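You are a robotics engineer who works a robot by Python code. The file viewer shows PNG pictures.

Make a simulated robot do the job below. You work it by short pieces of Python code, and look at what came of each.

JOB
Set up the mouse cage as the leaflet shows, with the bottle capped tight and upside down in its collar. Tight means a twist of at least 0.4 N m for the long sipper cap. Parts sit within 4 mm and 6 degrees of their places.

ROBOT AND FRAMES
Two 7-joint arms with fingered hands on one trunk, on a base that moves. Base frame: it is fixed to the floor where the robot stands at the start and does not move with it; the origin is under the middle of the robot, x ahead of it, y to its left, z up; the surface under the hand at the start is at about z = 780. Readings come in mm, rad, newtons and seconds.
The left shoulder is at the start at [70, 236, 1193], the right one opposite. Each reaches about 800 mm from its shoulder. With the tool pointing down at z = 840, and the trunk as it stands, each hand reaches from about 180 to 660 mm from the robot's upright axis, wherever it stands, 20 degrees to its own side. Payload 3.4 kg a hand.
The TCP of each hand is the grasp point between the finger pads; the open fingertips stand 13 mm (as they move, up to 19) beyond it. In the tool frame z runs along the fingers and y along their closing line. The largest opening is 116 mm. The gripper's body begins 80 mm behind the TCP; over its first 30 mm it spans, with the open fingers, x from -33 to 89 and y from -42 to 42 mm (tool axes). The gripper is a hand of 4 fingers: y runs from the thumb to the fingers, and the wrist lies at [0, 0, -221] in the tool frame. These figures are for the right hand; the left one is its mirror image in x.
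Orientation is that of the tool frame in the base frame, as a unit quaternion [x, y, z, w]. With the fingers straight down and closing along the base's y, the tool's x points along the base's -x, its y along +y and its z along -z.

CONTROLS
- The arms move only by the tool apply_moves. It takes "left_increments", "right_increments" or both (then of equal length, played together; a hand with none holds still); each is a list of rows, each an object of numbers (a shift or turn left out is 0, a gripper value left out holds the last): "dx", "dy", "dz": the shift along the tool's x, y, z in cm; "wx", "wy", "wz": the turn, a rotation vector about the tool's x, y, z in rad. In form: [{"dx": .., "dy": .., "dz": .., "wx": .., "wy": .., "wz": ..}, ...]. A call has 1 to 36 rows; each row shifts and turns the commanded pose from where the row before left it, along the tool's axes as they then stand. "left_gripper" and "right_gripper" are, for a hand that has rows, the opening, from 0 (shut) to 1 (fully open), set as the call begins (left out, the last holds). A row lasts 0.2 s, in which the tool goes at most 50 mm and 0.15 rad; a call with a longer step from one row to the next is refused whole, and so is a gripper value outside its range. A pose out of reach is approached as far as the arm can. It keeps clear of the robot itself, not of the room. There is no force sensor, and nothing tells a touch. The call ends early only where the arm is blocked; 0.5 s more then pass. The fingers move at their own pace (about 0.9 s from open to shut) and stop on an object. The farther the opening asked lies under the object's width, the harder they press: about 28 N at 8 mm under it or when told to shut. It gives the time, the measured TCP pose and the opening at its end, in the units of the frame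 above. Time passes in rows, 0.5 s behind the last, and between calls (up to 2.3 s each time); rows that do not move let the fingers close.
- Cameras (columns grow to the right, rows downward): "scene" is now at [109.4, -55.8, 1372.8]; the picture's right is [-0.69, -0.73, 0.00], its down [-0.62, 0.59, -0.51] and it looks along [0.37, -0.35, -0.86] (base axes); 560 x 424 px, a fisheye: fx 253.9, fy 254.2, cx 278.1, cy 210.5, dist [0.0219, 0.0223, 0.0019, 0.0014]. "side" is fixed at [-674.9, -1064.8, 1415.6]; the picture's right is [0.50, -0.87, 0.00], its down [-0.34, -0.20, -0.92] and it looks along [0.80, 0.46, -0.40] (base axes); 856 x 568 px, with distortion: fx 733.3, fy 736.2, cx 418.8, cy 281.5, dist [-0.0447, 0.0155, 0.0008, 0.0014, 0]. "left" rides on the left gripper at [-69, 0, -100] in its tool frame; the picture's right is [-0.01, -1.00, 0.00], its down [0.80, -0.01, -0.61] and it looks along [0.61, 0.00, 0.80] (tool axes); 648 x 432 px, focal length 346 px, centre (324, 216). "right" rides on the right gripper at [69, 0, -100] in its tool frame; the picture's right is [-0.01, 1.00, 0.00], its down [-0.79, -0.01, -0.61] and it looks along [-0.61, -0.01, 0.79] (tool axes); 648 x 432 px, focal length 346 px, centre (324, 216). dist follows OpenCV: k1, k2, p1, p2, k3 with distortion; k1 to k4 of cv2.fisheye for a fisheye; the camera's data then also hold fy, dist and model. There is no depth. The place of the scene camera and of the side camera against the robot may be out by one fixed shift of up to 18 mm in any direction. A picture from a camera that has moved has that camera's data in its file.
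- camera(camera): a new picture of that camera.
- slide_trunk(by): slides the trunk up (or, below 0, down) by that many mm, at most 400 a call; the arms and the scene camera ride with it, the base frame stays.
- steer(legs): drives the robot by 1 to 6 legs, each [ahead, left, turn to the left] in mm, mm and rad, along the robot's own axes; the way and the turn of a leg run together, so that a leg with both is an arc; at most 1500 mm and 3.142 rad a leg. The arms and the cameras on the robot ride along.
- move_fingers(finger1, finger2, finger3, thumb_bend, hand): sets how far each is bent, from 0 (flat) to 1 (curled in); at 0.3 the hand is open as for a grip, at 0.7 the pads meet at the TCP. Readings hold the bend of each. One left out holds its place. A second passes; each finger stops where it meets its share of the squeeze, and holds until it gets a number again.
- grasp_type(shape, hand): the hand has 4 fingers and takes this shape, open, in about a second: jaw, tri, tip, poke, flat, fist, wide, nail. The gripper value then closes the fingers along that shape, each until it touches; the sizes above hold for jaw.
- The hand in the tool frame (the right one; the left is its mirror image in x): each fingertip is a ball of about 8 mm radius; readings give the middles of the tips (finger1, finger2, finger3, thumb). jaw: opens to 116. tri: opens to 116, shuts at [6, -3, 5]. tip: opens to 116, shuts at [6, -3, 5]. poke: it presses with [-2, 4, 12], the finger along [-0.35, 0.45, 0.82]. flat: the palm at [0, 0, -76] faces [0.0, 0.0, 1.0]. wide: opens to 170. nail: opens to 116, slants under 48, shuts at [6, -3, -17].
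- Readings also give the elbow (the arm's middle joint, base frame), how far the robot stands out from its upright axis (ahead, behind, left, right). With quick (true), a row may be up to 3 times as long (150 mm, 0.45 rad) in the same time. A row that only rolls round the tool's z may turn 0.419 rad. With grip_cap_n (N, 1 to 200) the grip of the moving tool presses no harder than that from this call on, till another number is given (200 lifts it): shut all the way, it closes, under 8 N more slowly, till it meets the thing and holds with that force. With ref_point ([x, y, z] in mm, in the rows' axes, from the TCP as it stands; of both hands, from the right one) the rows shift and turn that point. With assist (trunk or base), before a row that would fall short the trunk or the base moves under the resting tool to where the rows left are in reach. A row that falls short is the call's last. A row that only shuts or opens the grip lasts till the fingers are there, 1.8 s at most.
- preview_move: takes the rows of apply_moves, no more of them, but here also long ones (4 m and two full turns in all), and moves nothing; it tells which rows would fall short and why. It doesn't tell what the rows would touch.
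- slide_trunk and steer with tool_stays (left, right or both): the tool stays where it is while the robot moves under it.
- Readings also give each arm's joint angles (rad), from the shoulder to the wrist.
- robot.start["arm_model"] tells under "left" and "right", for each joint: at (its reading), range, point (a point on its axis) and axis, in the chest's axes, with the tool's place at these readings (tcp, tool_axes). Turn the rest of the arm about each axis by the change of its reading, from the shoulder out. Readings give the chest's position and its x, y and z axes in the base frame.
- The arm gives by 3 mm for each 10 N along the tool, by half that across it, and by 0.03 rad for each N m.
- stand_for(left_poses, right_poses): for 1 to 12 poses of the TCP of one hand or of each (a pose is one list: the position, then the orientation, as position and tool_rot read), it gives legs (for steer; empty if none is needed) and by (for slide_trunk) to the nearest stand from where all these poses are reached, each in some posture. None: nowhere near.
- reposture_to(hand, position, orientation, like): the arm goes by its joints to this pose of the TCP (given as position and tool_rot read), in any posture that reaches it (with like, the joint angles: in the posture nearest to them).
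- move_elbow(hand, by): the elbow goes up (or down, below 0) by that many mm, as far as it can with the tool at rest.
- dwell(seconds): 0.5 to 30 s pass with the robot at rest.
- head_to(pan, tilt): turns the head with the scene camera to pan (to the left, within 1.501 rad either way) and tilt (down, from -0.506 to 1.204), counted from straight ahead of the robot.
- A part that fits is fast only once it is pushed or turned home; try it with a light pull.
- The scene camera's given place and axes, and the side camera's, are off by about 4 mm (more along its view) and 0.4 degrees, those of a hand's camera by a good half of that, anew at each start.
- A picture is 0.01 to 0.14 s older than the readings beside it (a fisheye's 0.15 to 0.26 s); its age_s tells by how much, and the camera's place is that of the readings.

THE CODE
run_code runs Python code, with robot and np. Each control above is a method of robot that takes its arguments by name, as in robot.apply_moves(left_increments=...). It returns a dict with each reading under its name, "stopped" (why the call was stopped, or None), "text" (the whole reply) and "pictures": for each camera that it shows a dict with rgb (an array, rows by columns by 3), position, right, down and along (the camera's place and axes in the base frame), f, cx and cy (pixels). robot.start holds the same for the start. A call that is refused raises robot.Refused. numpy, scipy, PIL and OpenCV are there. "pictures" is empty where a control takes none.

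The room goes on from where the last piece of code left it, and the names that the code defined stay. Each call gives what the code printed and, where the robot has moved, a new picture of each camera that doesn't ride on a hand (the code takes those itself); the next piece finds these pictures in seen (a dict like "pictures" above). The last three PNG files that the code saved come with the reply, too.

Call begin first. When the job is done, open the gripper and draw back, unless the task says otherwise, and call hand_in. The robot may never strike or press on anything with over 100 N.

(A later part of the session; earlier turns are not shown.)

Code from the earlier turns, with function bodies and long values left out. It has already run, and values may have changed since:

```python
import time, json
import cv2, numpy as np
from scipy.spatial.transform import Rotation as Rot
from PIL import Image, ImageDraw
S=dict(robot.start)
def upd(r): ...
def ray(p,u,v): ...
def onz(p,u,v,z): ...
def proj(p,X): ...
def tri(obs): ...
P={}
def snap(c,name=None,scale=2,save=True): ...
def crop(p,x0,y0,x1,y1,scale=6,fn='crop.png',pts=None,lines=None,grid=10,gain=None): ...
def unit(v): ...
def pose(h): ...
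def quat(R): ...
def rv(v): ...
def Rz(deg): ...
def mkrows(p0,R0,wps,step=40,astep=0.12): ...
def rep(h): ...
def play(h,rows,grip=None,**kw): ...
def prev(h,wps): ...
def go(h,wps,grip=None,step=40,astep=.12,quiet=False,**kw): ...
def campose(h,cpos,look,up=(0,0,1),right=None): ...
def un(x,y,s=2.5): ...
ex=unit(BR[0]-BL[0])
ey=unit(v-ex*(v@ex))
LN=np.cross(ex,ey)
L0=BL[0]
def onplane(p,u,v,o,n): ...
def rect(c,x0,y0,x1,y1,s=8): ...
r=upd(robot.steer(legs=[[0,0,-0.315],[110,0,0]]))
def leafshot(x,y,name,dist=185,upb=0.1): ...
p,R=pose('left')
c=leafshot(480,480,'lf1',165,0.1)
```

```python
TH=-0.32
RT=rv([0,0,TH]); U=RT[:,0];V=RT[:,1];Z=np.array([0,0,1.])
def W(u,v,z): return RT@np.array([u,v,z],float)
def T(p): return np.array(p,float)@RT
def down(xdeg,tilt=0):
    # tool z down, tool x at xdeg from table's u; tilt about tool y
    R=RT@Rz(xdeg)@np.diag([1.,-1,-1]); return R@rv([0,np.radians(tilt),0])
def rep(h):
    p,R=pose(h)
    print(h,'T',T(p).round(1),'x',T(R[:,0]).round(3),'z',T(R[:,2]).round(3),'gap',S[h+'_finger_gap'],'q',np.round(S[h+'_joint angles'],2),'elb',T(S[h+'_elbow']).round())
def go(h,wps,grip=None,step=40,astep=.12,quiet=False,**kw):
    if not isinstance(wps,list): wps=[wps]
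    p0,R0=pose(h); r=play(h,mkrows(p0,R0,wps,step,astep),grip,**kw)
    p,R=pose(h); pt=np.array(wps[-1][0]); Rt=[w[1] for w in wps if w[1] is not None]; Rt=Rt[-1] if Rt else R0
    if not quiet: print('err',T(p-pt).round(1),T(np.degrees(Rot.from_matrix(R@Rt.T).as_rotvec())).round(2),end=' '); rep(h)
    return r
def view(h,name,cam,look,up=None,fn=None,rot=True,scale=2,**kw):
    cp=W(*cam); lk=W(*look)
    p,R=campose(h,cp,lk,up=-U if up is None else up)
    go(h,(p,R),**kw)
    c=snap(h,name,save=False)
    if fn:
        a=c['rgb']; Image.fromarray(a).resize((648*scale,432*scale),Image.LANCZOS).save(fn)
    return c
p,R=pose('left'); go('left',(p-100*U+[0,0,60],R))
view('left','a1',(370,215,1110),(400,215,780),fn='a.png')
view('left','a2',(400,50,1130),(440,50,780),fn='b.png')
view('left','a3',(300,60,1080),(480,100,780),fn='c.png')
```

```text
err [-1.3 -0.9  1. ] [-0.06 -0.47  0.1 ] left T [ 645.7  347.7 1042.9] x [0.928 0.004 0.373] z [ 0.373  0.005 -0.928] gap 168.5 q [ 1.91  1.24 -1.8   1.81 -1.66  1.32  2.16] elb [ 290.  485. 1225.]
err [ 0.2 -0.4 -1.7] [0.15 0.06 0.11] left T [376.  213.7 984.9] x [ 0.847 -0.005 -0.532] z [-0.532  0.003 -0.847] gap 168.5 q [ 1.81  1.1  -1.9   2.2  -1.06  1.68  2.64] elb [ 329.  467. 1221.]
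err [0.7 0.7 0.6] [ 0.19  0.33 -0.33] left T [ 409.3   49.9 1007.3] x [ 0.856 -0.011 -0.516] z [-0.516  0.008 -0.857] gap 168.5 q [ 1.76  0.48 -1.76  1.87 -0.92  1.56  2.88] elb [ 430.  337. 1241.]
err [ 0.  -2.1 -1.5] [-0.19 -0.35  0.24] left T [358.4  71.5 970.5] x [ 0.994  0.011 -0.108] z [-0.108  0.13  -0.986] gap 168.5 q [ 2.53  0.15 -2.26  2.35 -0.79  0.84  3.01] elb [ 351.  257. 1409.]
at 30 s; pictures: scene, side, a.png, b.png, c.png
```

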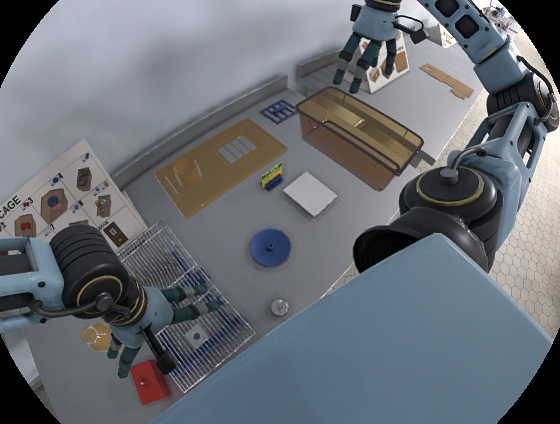

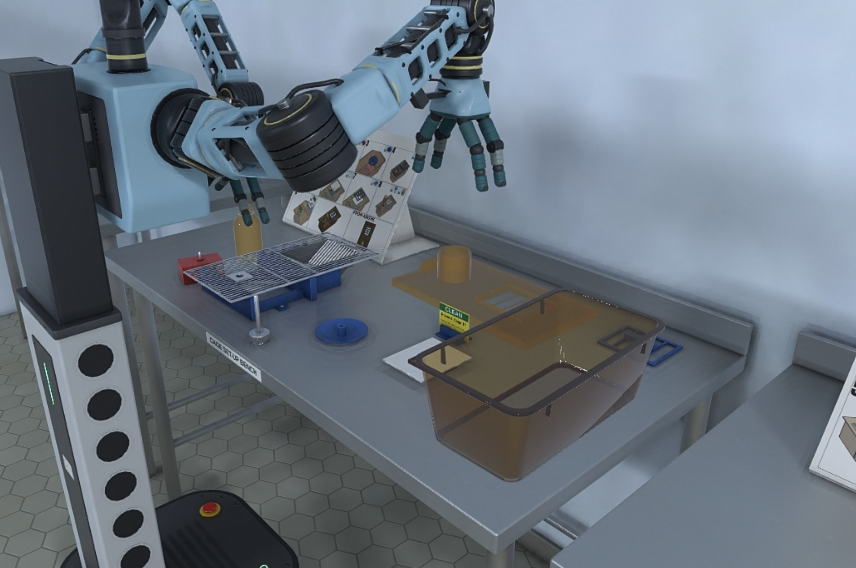

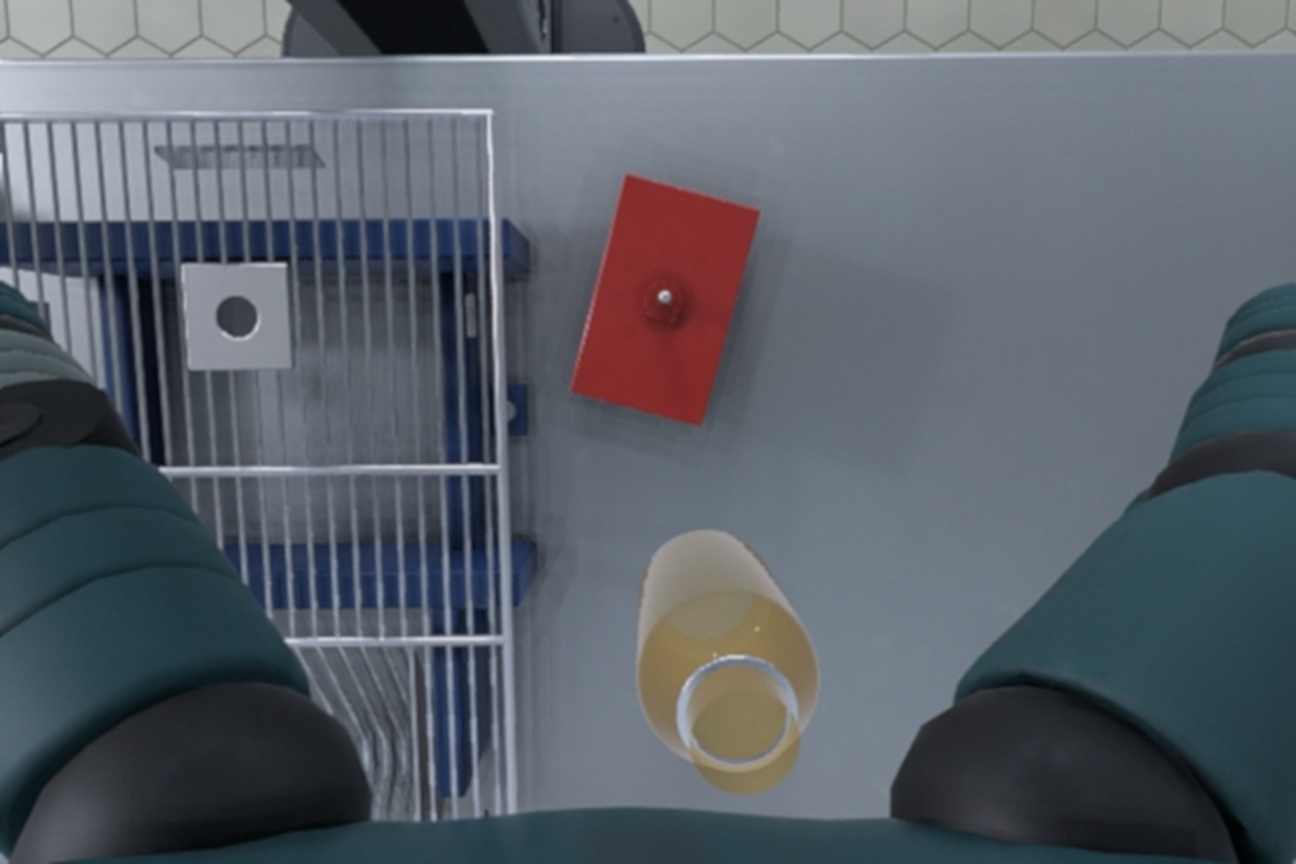

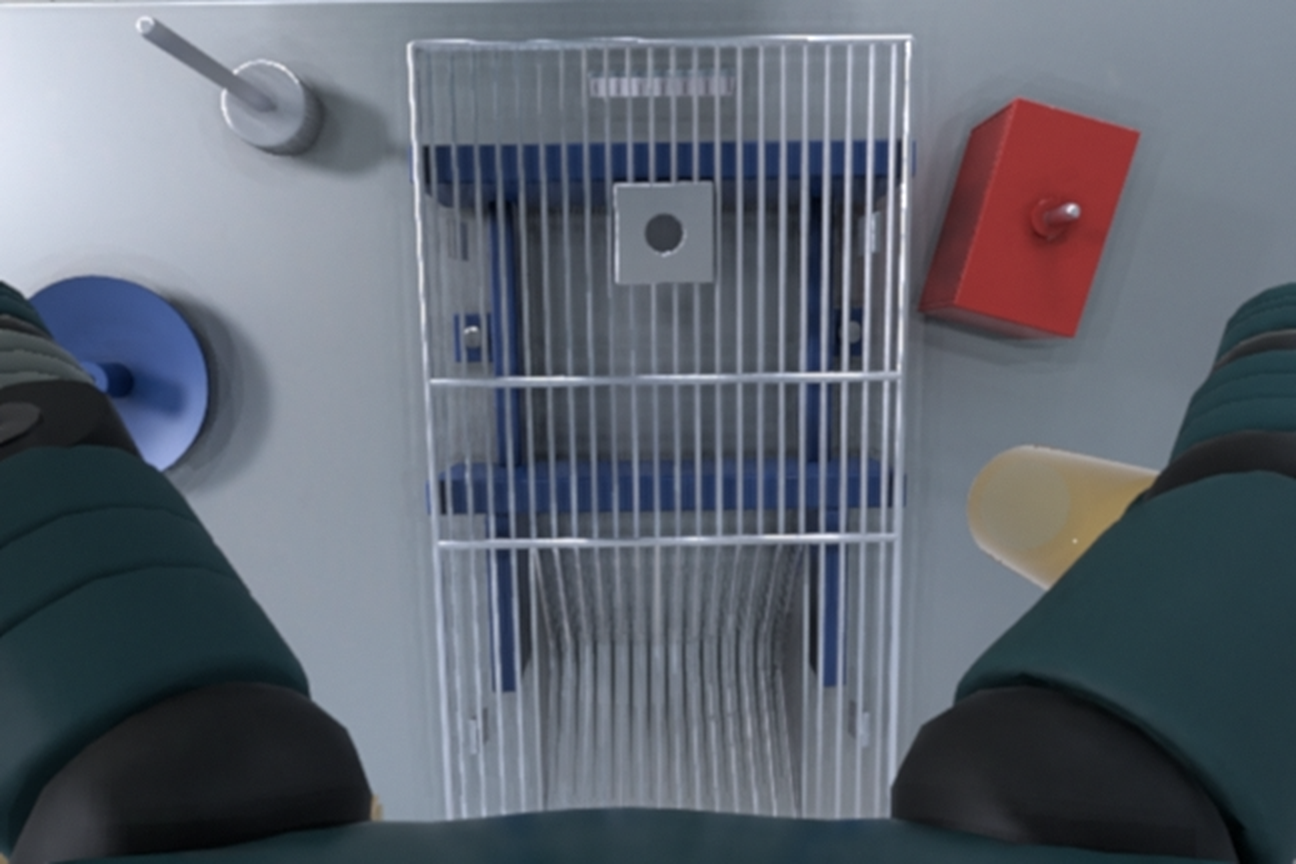

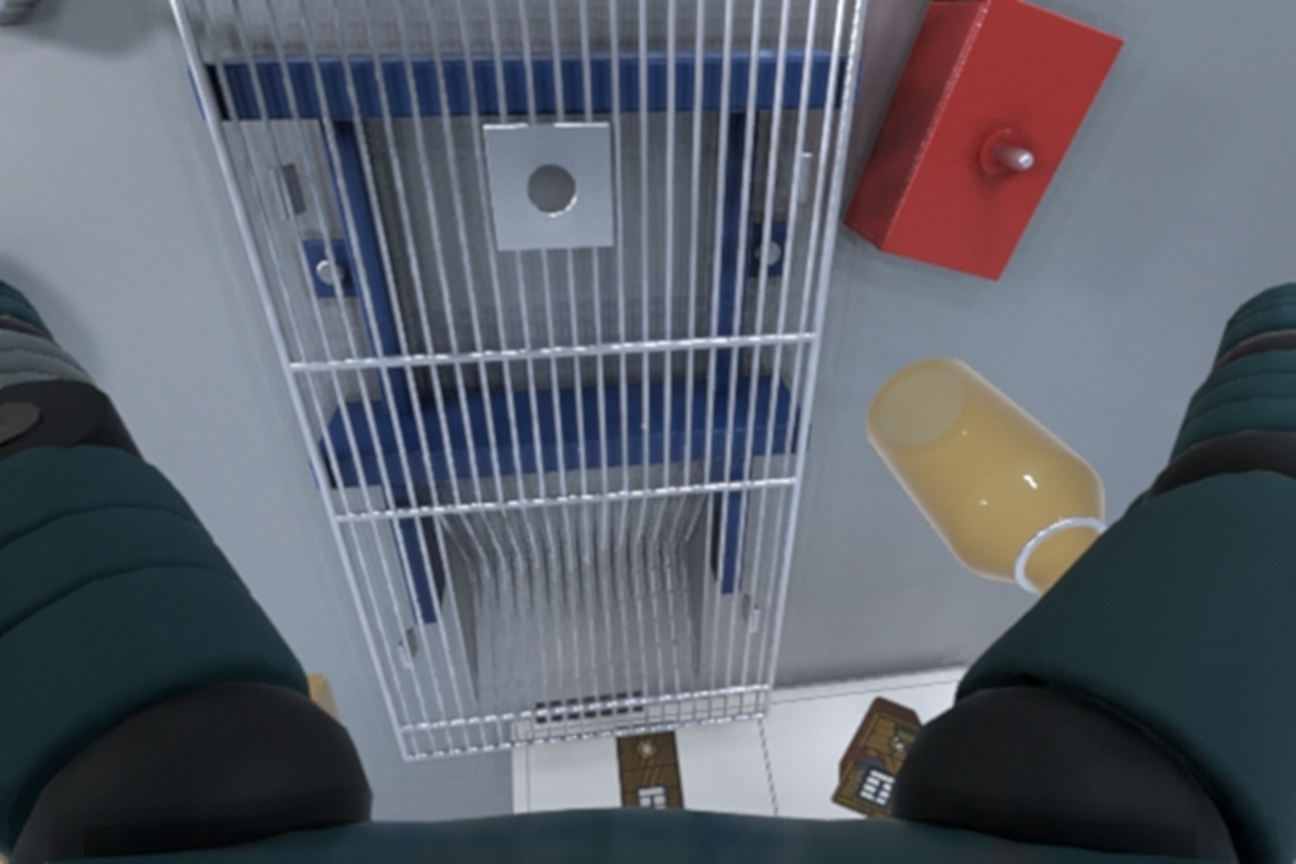

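```python
def t2(*obs,s=2,name=''):
    o=[(P[n],(x+.5)/s-.5,(y+.5)/s-.5) for n,x,y in obs]
    X,res=tri(o); print(name,T(X).round(1),' '.join(str(r) for r in res)); return T(X)
def z2(n,x,y,z,s=2): return T(onz(P[n],(x+.5)/s-.5,(y+.5)/s-.5,z)).round(1)
t2(('a1',627,174),('a2',1017,98),name='hut c1')
t2(('a1',760,211),('a2',1140,132),('a3',1124,41),name='hut c2')
t2(('a1',702,426),('a2',1074,337),('a3',998,280),name='hut c3')
t2(('a1',571,391),('a2',954,304),('a3',882,251),name='hut c4')
t2(('a2',919,312),('a3',844,222),name='hut c4 bottom')
t2(('a1',665,296),('a2',1072,211),('a3',1024,159),name='pin top')
t2(('a1',237,316),('a2',664,233),('a3',552,189),name='lid hole')
t2(('a1',490,112),('a2',910,38),name='lid NL')
t2(('a1',500,468),('a2',901,375),('a3',816,337),name='lid bar1 L')
t2(('a1',506,639),('a2',898,537),('a3',799,481),name='lid bar2 L')
t2(('a2',427,383),('a3',290,368),name='lid bar1 R')
t2(('a1',738,711),('a3',1072,568),name='bottle ring')
print(z2('a1',650,58,780),z2('a1',1200,55,780))
view('left','a4',(380,400,1000),(380,235,800),up=-U,fn='a.png')
view('left','a5',(520,70,1120),(560,50,800),fn='b.png')
```

```text
hut c1 [294.6 205.6 824.3] [-0.1 -0.6] [-0.   0.6]
hut c2 [308.6 258.4 823.6] [-0.1 -0.6] [-0.8  1. ] [ 1.1 -0.4]
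hut c3 [394.5 236.1 822.7] [-0.  -0.6] [-0.8  0.6] [0.8 0.1]
hut c4 [380.1 182.6 824. ] [-0.2 -0.7] [-0.3  0.8] [ 0.5 -0.1]
hut c4 bottom [380.1 184.3 780. ] [-0.6  0. ] [ 0.7 -0. ]
pin top [344.2 220.4 841.5] [ 0.1 -0.2] [-1.1  0.4] [1.1 0.1]
lid hole [351.4  56.5 837.2] [-0.2 -0.4] [-0.   0.5] [ 0.2 -0.2]
lid NL [276.  154.9 837.3] [-0.1 -0.4] [-0.   0.4]
lid bar1 L [410.1 155.9 836. ] [ 0.  -0.6] [-0.6  0.4] [0.6 0.2]
lid bar2 L [479.6 157.2 835.8] [ 0.3 -0.4] [-0.4 -0.1] [0.2 0.5]
lid bar1 R [412.  -42.7 835.8] [0.9 0.2] [-1.2 -0. ]
bottle ring [476.8 240.7 903.8] [-1.   2.4] [ 0.9 -1.8]
[232.4 214.9 780. ] [230.5 462.9 780. ]
err [-0.9  2.  -0.3] [-0.23  0.09  0.12] left T [373.6 322.8 905. ] x [ 0.796 -0.392 -0.461] z [-0.605 -0.508 -0.612] gap 168.5 q [ 1.78  1.41 -2.29  1.77 -0.88  1.61  1.49] elb [ 248.  502. 1189.]
err [-1.  -1.2  1.8] [-0.05 -0.16  0.02] left T [528.9  60.2 998.9] x [ 0.866 -0.04  -0.498] z [-0.5   -0.053 -0.865] gap 168.5 q [ 1.85  0.32 -1.98  1.35 -0.79  1.6   2.43] elb [ 442.  294. 1258.]
at 36 s; pictures: scene, side, a.png, b.png
```

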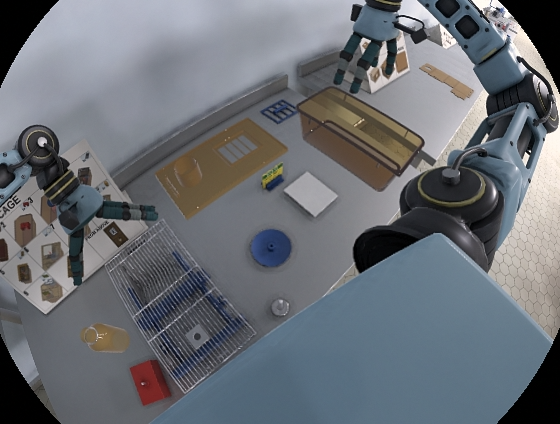

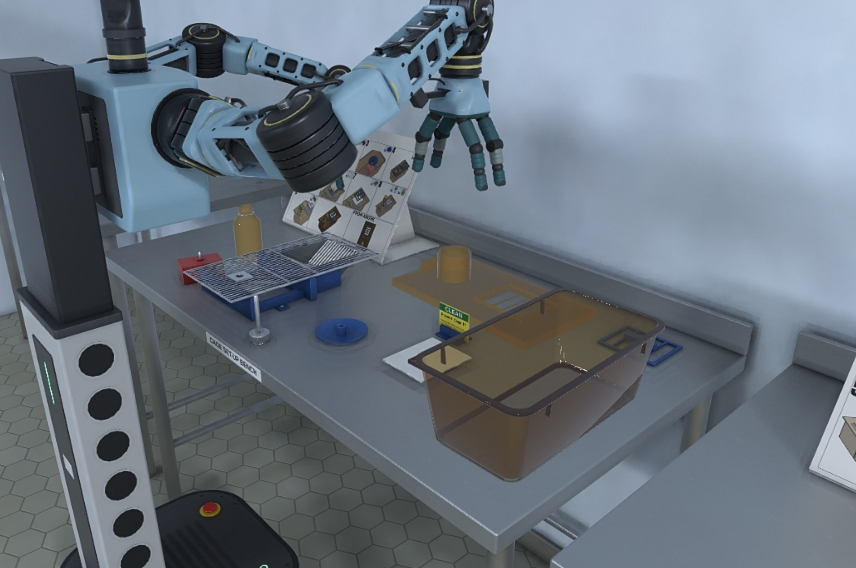

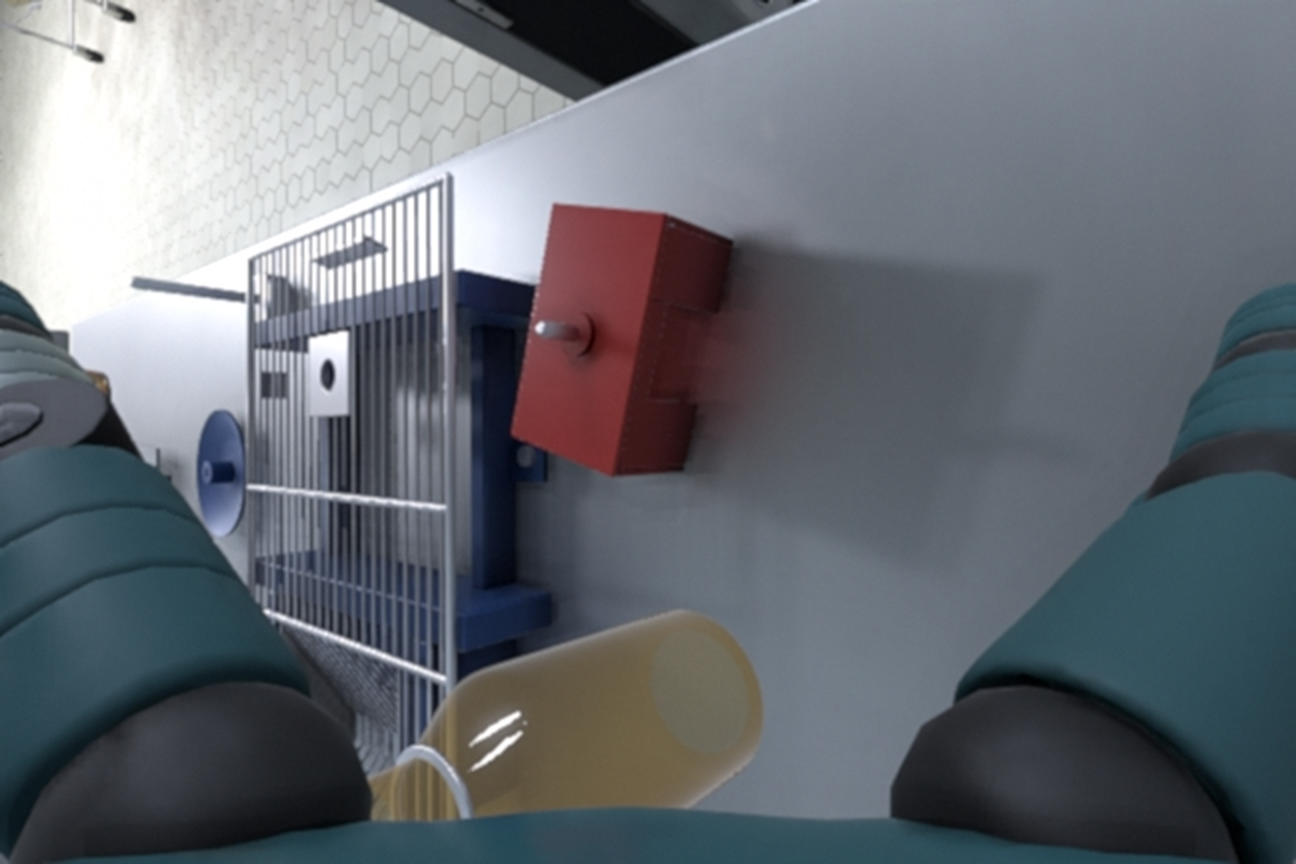

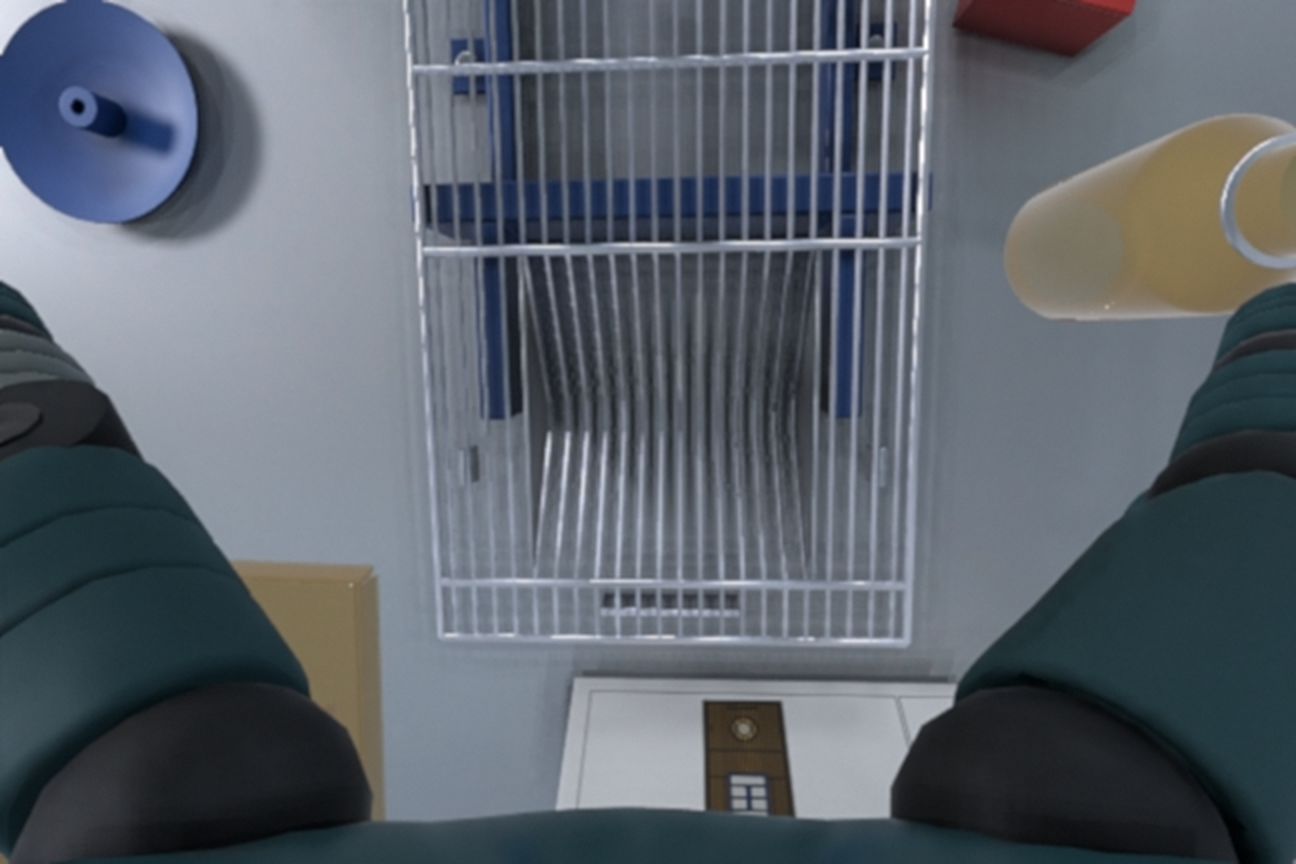

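```python
t2(('a3',403,758),('a5',441,636),name='lid FR')
t2(('a3',768,714),('a5',907,641),name='lid FL')
t2(('a2',412,44),('a4',251,260),name='lid NR')
t2(('a2',910,38),('a4',449,177),('a1',490,112),name='lid NL')
t2(('a2',437,544),('a3',335,520),('a5',422,252),name='bar2 R')
t2(('a3',399,731),('a5',439,582),name='bar3 R')
t2(('a3',770,688),('a5',911,586),name='bar3 L')
print('hopper', z2('a5',522,255,835),z2('a5',822,250,835),z2('a5',532,578,835),z2('a5',812,578,835))
t2(('a2',552,652),('a5',545,432),name='hopper bottom R')
t2(('a2',145,25),('a4',132,283),name='cap tip')
t2(('a4',205,471),('a5',78,106),name='wheel hub top')
view('left','a6',(330,-120,1060),(350,-150,780),fn='a.png')
go('left',(W(380,100,1050),down(0)))
r=upd(robot.steer(legs=[[0,-330,0]])); print(S['robot x, y, heading'],T([*S['robot x, y, heading'][:2],0]))
rep('left');rep('right')
view('right','b1',(430,-640,1230),(470,-640,780),fn='b.png')
```

```text
lid FR [647.5 -43.5 832.1] [-0.1  0. ] [ 0. -0.]
lid FL [645.5 159.5 831.5] [-0.5 -0. ] [0.7 0. ]
lid NR [276.4 -44.7 833.4] [0.1 1.1] [-0.2 -0.6]
lid NL [274.6 155.3 833.4] [-1.3  0.8] [-0.9 -0.2] [ 1.6 -0.3]
bar2 R [481.8 -42.2 835.6] [-0.2  0.4] [-0.8 -0. ] [ 0.8 -0.2]
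bar3 R [621.7 -41.4 834.8] [-0.9  0.3] [ 1.  -0.1]
bar3 L [620.4 158.5 833.5] [0.3 0. ] [-0.4  0. ]
hopper [483.6  -1.8 835. ] [483.1 118.1 835. ] [619.2  -1.3 835. ] [617.2 117.6 835. ]
hopper bottom R [564.7  -7.1 760.3] [-2.7  0.9] [ 2.8 -0.7]
cap tip [ 285.9 -125.1  872.1] [0.2 0.6] [-0.1 -0.3]
wheel hub top [ 410.3 -213.   803.2] [0.2 0.3] [-0.4 -0.6]
err [-0.5  0.3 -0.4] [ 0.16  0.19 -0.22] left T [ 332.8 -133.7  936.9] x [ 0.835 -0.068 -0.547] z [-0.551 -0.082 -0.831] gap 168.5 q [ 1.73 -0.13 -1.93  1.57 -0.76  1.14  2.91] elb [ 445.  171. 1228.]
err [0.9 0.9 1.1] [-0.13  0.09  0.03] left T [ 380.9  100.9 1051.1] x [ 1.     0.001 -0.002] z [-0.002 -0.002 -1.   ] gap 168.5 q [ 2.72  0.56 -2.22  2.45 -0.81  1.03  2.91] elb [ 295.  362. 1410.]
[-0.7, -349.6, -0.327] [ 109.308 -332.073    0.   ]
left T [ 380.1 -232.  1050.7] x [ 1.    -0.003 -0.004] z [-0.004 -0.001 -1.   ] gap 168.5 q [ 2.71  0.56 -2.22  2.45 -0.81  1.03  2.91] elb [ 296.   30. 1410.]
right T [ 437.  -817.7 1146.7] x [-1.     0.003  0.003] z [-0.003  0.004 -1.   ] gap 115.8 q [ 0.98  1.75 -0.51  1.83  1.81 -2.01 -1.38] elb [ 164. -839. 1235.]
err [-0.1  1.6  2.1] [-0.18  0.05 -0.01] right T [ 435.1 -639.2 1111.1] x [-0.845 -0.006  0.535] z [-0.535 -0.002 -0.845] gap 115.8 q [-0.43  2.3   0.44  1.86  2.46 -1.81 -1.06] elb [ 282. -766. 1361.]
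at 46 s; pictures: scene, side, a.png, b.png
```

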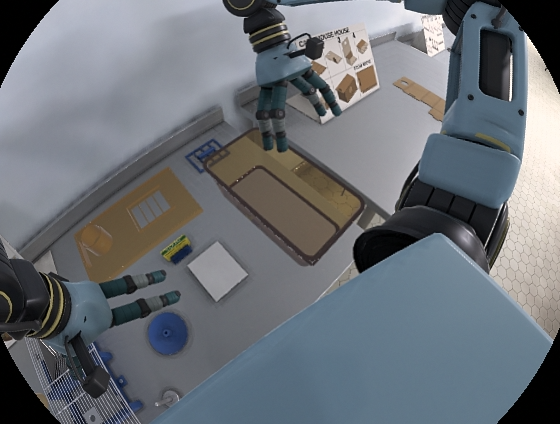

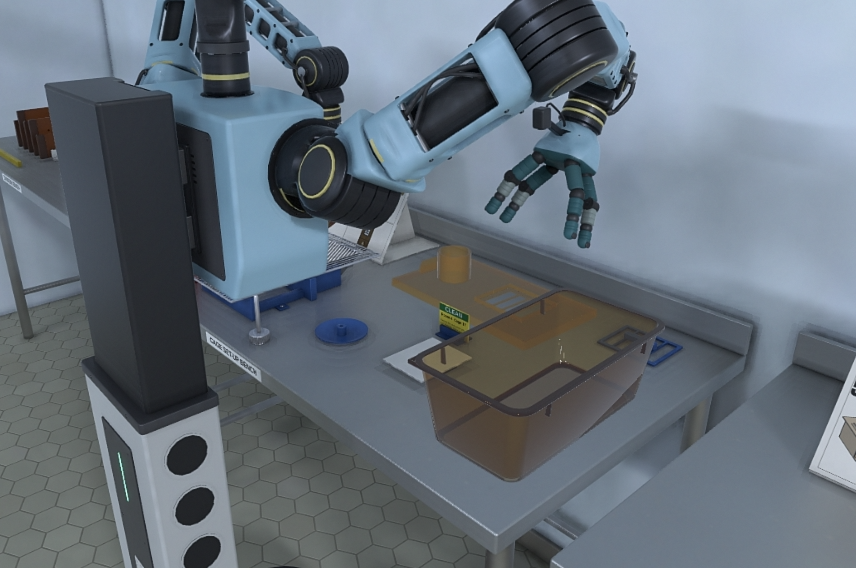

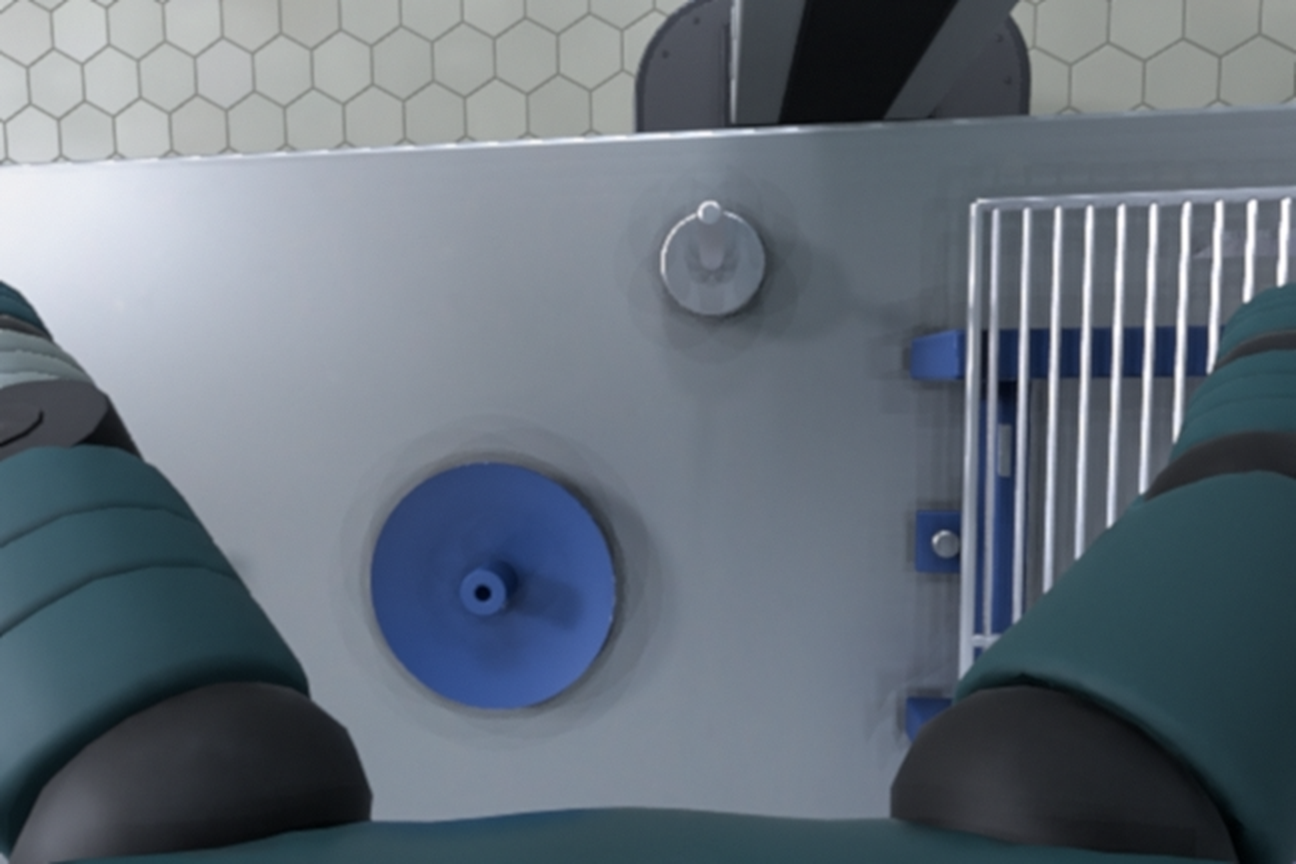

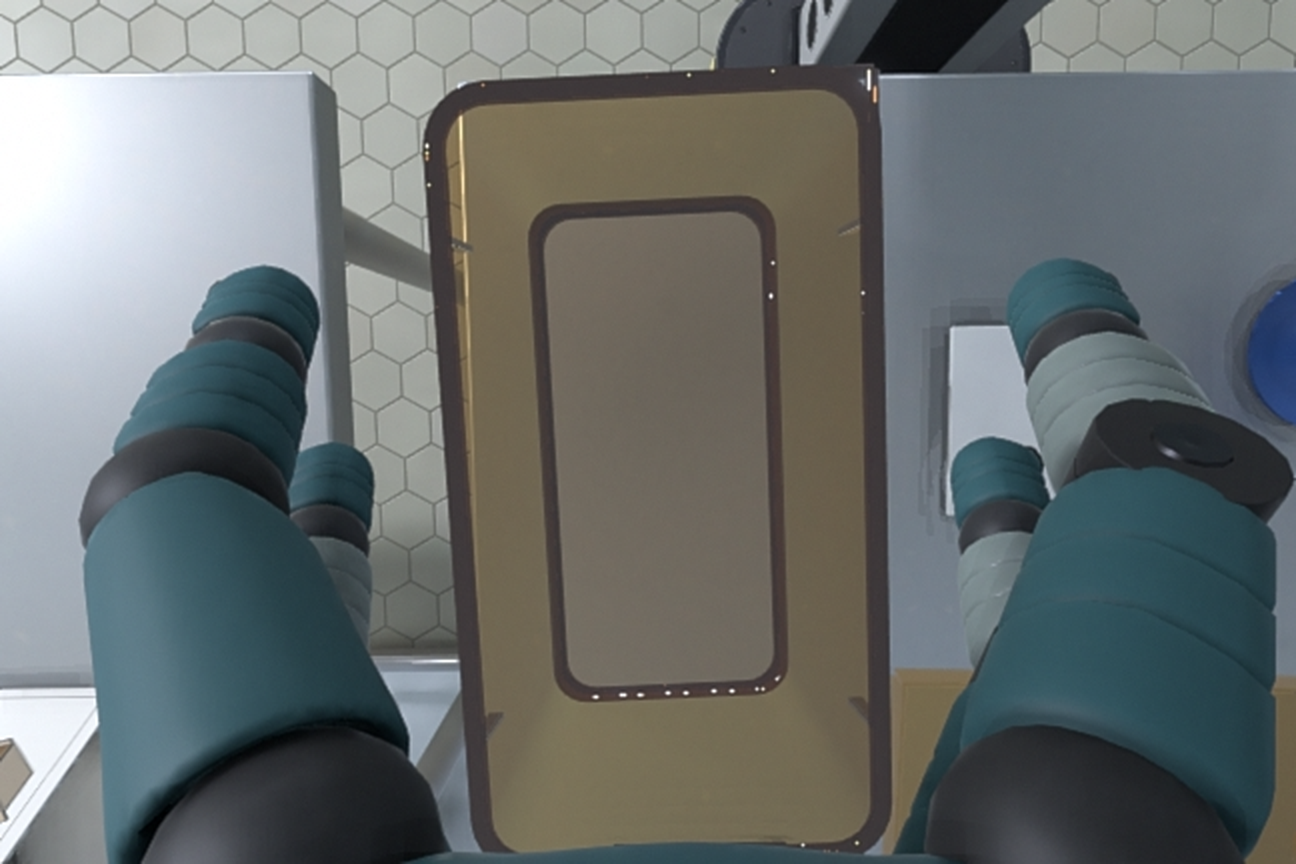

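```python
upd(robot.grasp_type(shape='wide',hand='right'))
view('right','b2',(480,-640,1260),(510,-640,780),fn='a.png')
view('right','b3',(470,-470,1240),(520,-600,800),fn='b.png')
view('right','b4',(690,-600,1170),(770,-600,780),fn='c.png')
```

```text
err [-0.8  1.   0.4] [ 0.28 -0.02 -0.1 ] right T [ 481.2 -639.7 1139.3] x [-0.831 -0.009  0.556] z [-0.556  0.005 -0.831] gap 170.0 q [-0.57  2.41  0.54  1.58  2.5  -1.93 -1.15] elb [ 315. -740. 1363.]
err [ -2.  -12.6  -0.2] [ 1.33 -0.13  0.08] right T [ 475.6 -517.6 1124.1] x [-0.857  0.126  0.499] z [-0.515 -0.224 -0.827] gap 170.0 q [-1.    2.56  1.18  1.64  2.36 -2.   -0.51] elb [ 390. -696. 1320.]
err [-211.2   74.4   66.4] [-13.6    4.69  -0.59] right T [ 497.6 -526.4 1116.7] x [-0.862  0.112  0.495] z [-0.507 -0.202 -0.838] gap 170.0 q [-1.02  2.56  1.16  1.57  2.31 -2.   -0.59] elb [ 391. -696. 1315.]
at 50 s; pictures: scene, side, a.png, b.png, c.png
```

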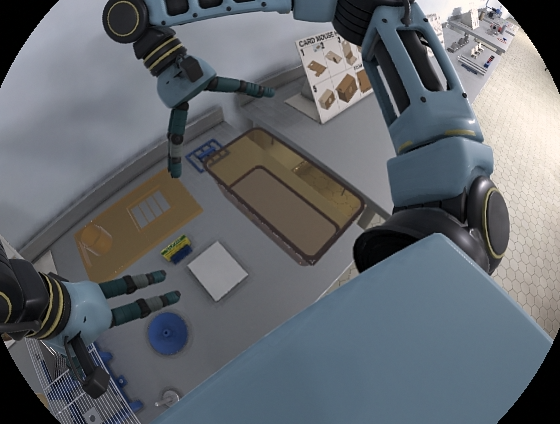

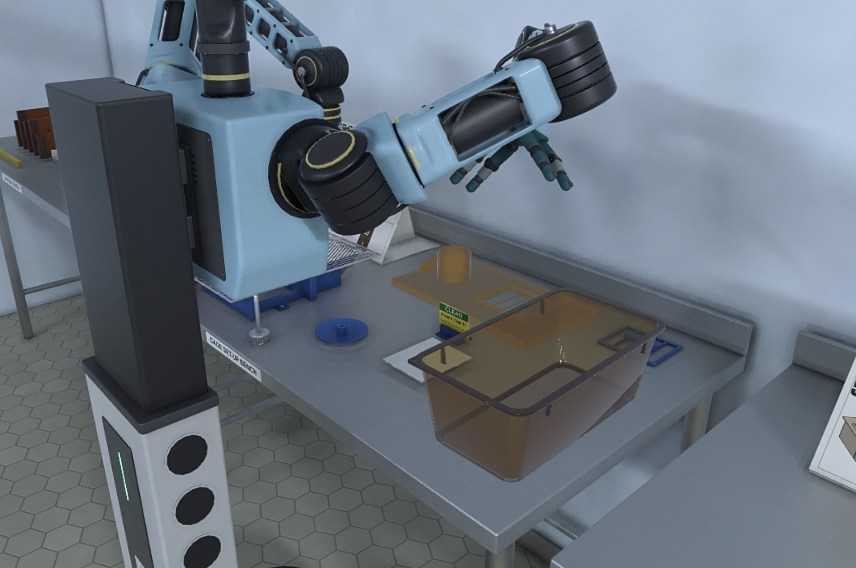

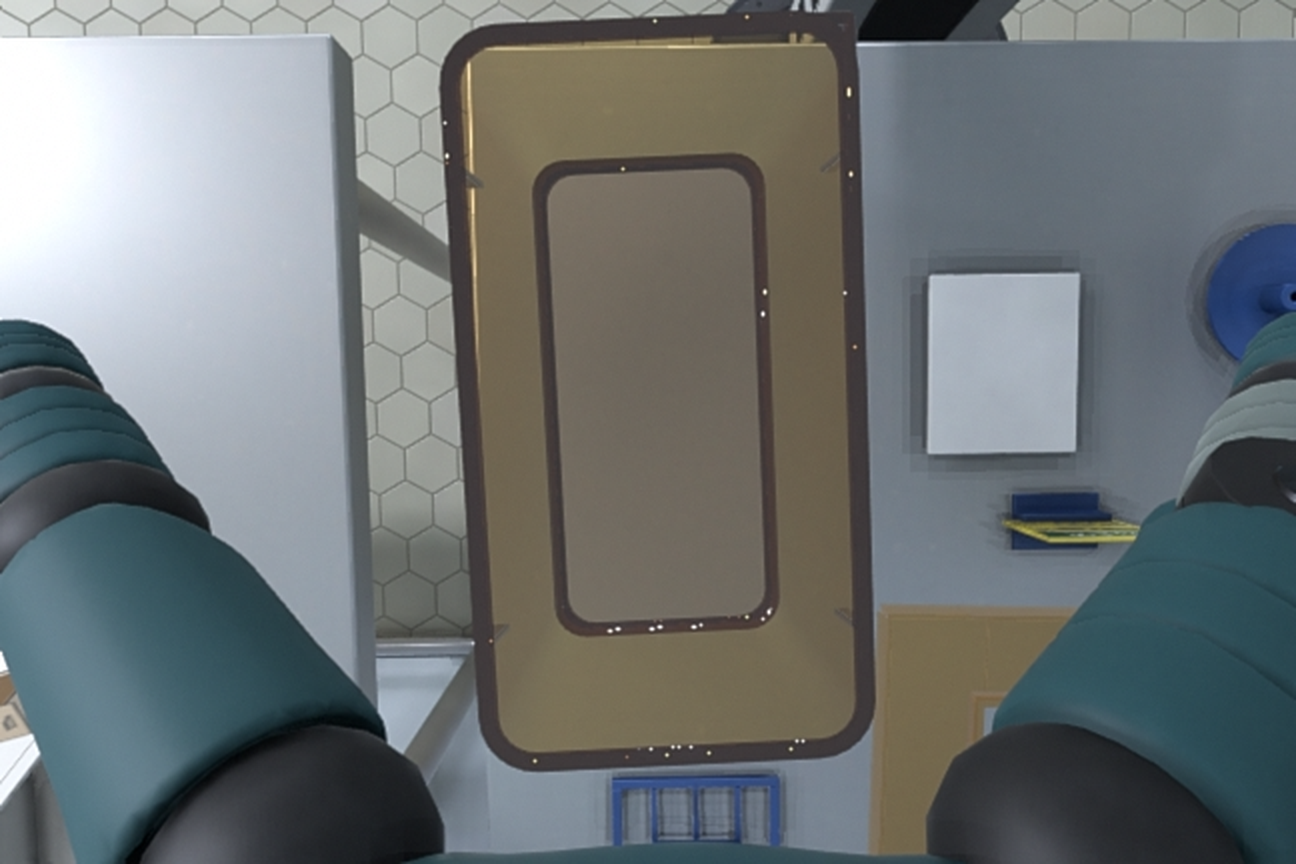

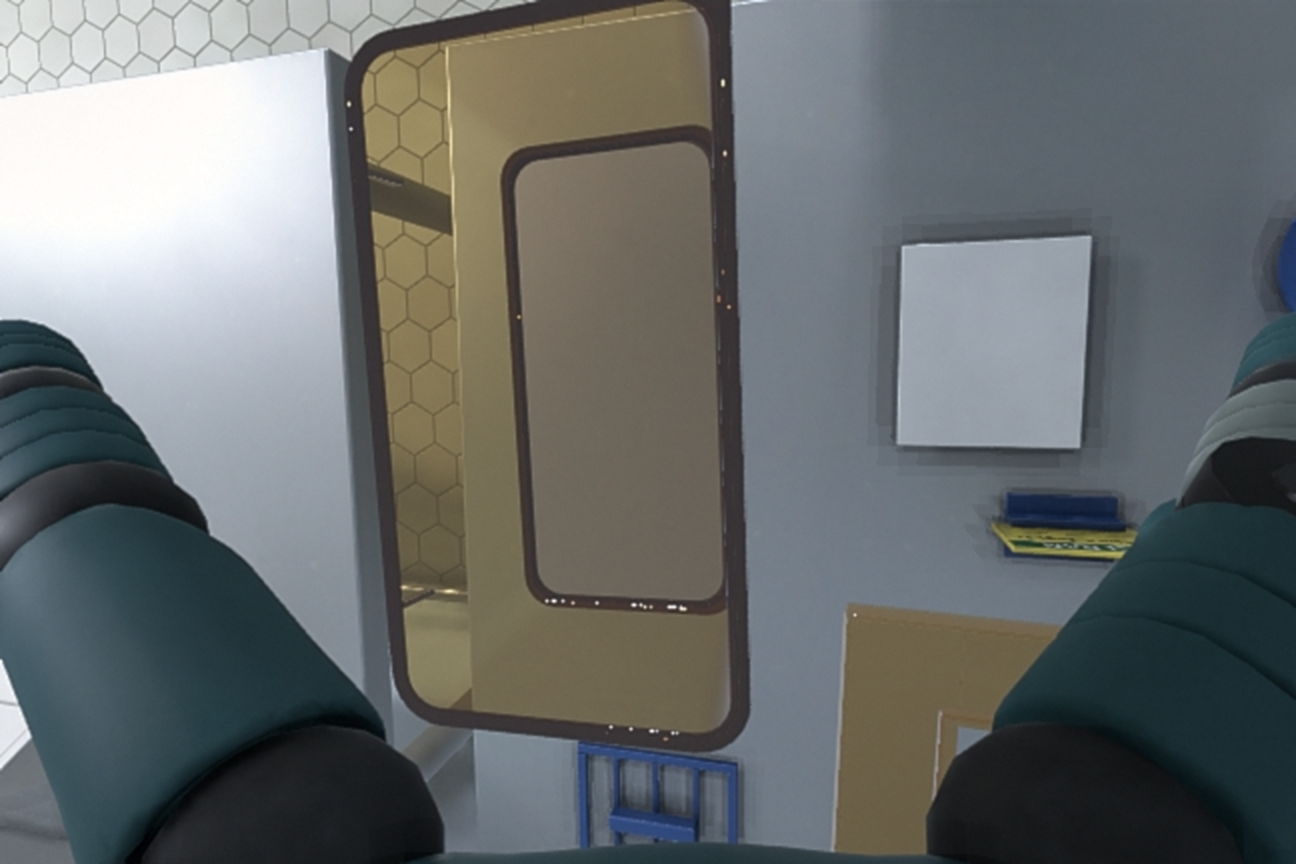

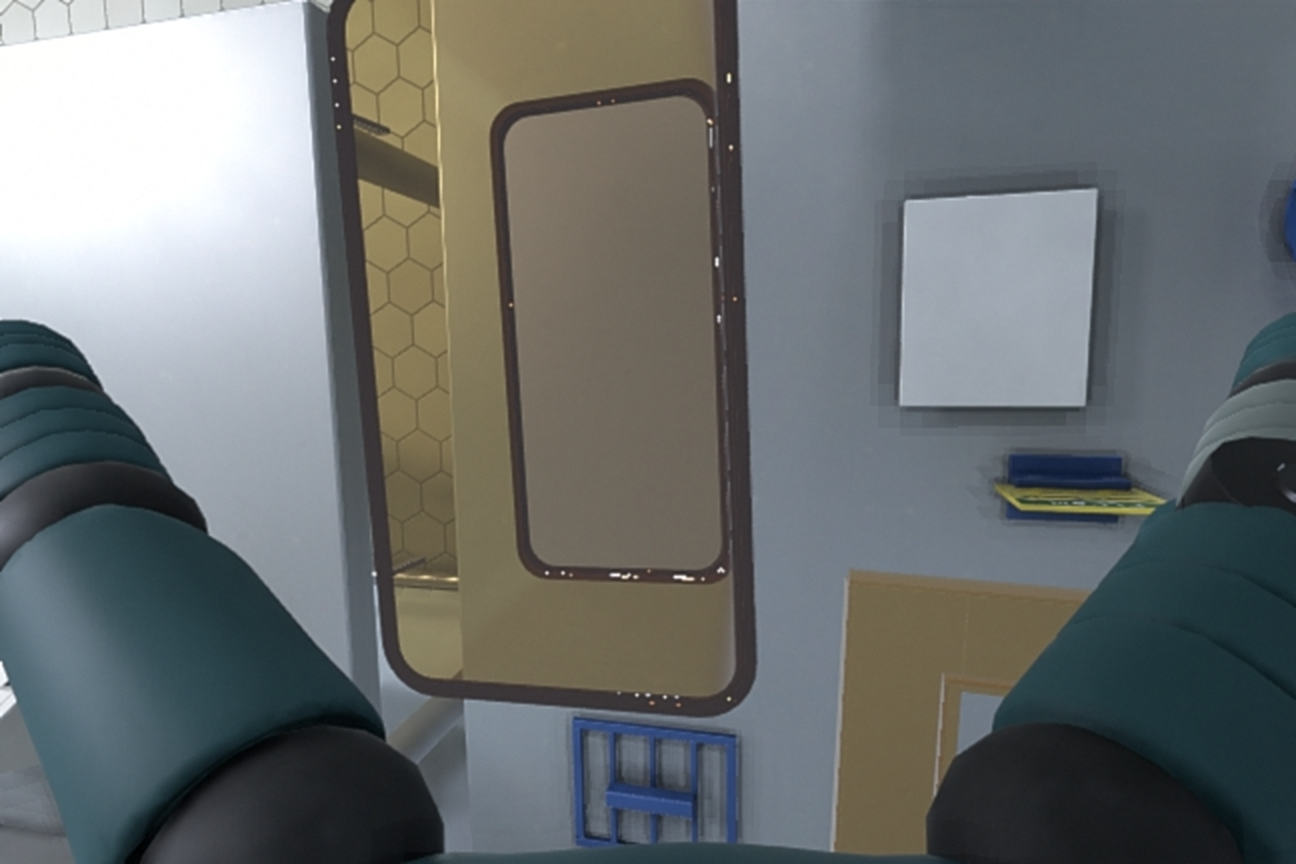

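```python
from scipy.optimize import least_squares
AM=robot.start['arm_model']
def chest():
    return np.array(S['chest position'],float), np.array(S['chest axes'],float).T
def fk(h,q,ch=None,pts=False):
    m=AM[h]; R=np.eye(3); t=np.zeros(3); pp=[]
    for i in range(7):
        a=unit(m['axis'][i]); c=np.array(m['point'][i]); pp.append(R@c+t)
        Ri=rv(a*(q[i]-m['at'][i])); t=t+R@(c-Ri@c); R=R@Ri
    c0,C=ch or chest()
    p=C@(R@np.array(m['tcp'])+t)+c0; Rt=C@R@np.array(m['tool_axes']).T
    if pts: return p,Rt,np.array(pp)@C.T+c0
    return p,Rt
for h in('left','right'):
    p,R=fk(h,S[h+'_joint angles']); p1,R1=pose(h); print(p-p1,Rot.from_matrix(R@R1.T).as_rotvec())
LIM=np.array(AM['left']['range'])
def ik(h,p,R,q0,ch=None,wm=3.0):
    mid=LIM.mean(1); half=(LIM[:,1]-LIM[:,0])/2
    def f(q):
        a,B=fk(h,q,ch)
        return np.r_[(a-p),300*Rot.from_matrix(B@R.T).as_rotvec(),wm*((q-mid)/half)**3,0.1*(q-q0)]
    s=least_squares(f,np.clip(q0,LIM[:,0]+.01,LIM[:,1]-.01),bounds=(LIM[:,0],LIM[:,1]),max_nfev=60)
    return s.x,np.linalg.norm(s.fun[:6]),np.minimum(s.x-LIM[:,0],LIM[:,1]-s.x).min()
def iks(h,p,R,n=14,ch=None,show=True):
    rng=np.random.default_rng(0); out=[]
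    for i in range(n):
        q,e,m=ik(h,p,R,rng.uniform(LIM[:,0],LIM[:,1]),ch)
        if e<3 and not any(np.abs(q-o[0]).max()<.3 for o in out): out.append((q,e,m))
    out.sort(key=lambda o:-o[2])
    if show:
        for q,e,m in out: print('  ',q.round(2),'marg %.2f'%m,'elb',T(fk(h,q,ch,True)[2][3]).round())
    return out
t0=time.time()
print('R down xd180'); iks('right',W(550,-600,1000),down(180))
print('L down 0'); iks('left',W(550,-60,1000),down(0)); print(time.time()-t0)
```

```text
[-1.883  2.017  1.922] [-0.001 -0.003  0.   ]
[-1.55   2.304  0.847] [-0.002 -0.002 -0.003]
R down xd180
   [ 1.76  1.12 -1.71  1.95 -1.48  1.57  2.39] marg 0.44 elb [ 321. -801. 1220.]
   [ 1.7   1.13 -1.65  1.95  1.64 -1.59 -0.75] marg 0.42 elb [ 322. -802. 1214.]
   [-0.69  2.27  0.58  1.95 -1.15  1.18  2.28] marg 0.30 elb [ 317. -767. 1326.]
L down 0
   [ 1.76  1.14 -1.71  1.95 -1.49  1.57  2.38] marg 0.43 elb [ 321.  141. 1218.]
   [ 1.71  1.14 -1.65  1.95  1.64 -1.59 -0.76] marg 0.41 elb [ 321.  141. 1212.]
   [-0.68  2.26  0.56  1.95 -1.15  1.19  2.28] marg 0.31 elb [ 317.  107. 1325.]
2.636815309524536
at 50 s; pictures: none, as the robot has not moved
```

```python
def repos(h,p,R,like):
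    q,e,m=ik(h,p,R,np.array(like,float)); print('like',q.round(2),round(e,1),round(m,2))
    r=upd(robot.reposture_to(hand=h,position=[float(x) for x in p],orientation=quat(R),like=[float(x) for x in q])); rep(h); return r
QB=np.array([1.7,1.13,-1.65,1.95,1.64,-1.59,-0.75]); QA=np.array([1.76,1.14,-1.71,1.95,-1.49,1.57,2.38])
repos('right',W(600,-620,1090),down(180),QB)
view('right','b4',(660,-610,1090),(770,-600,780),fn='a.png')
view('right','b5',(620,-380,1120),(720,-330,780),fn='b.png')
```

```text
like [ 1.98  0.97 -1.75  1.62  1.81 -1.71 -0.93] 0.0 0.3
right T [ 601.2 -621.1 1090. ] x [-1.     0.001  0.004] z [-0.004 -0.003 -1.   ] gap 170.0 q [ 1.91  0.97 -1.66  1.62  1.77 -1.76 -0.92] elb [ 348. -781. 1251.]
err [-3.6  1.8  4.1] [ 0.02 -0.96 -0.09] right T [ 691.6 -605.2  978.2] x [-0.957 -0.016  0.29 ] z [-0.29   0.032 -0.956] gap 170.0 q [ 1.6   0.28 -1.72  0.39  1.78 -1.83 -1.47] elb [ 447. -614. 1196.]
err [-0.6  0.6 -0.2] [0.23 0.41 0.13] right T [ 647.9 -363.  1003.2] x [-0.93  -0.064  0.362] z [-0.367  0.139 -0.92 ] gap 170.0 q [ 1.6  -0.06 -1.57  0.47  1.9  -1.84 -1.03] elb [ 449. -524. 1203.]
at 58 s; pictures: scene, side, a.png, b.png
```

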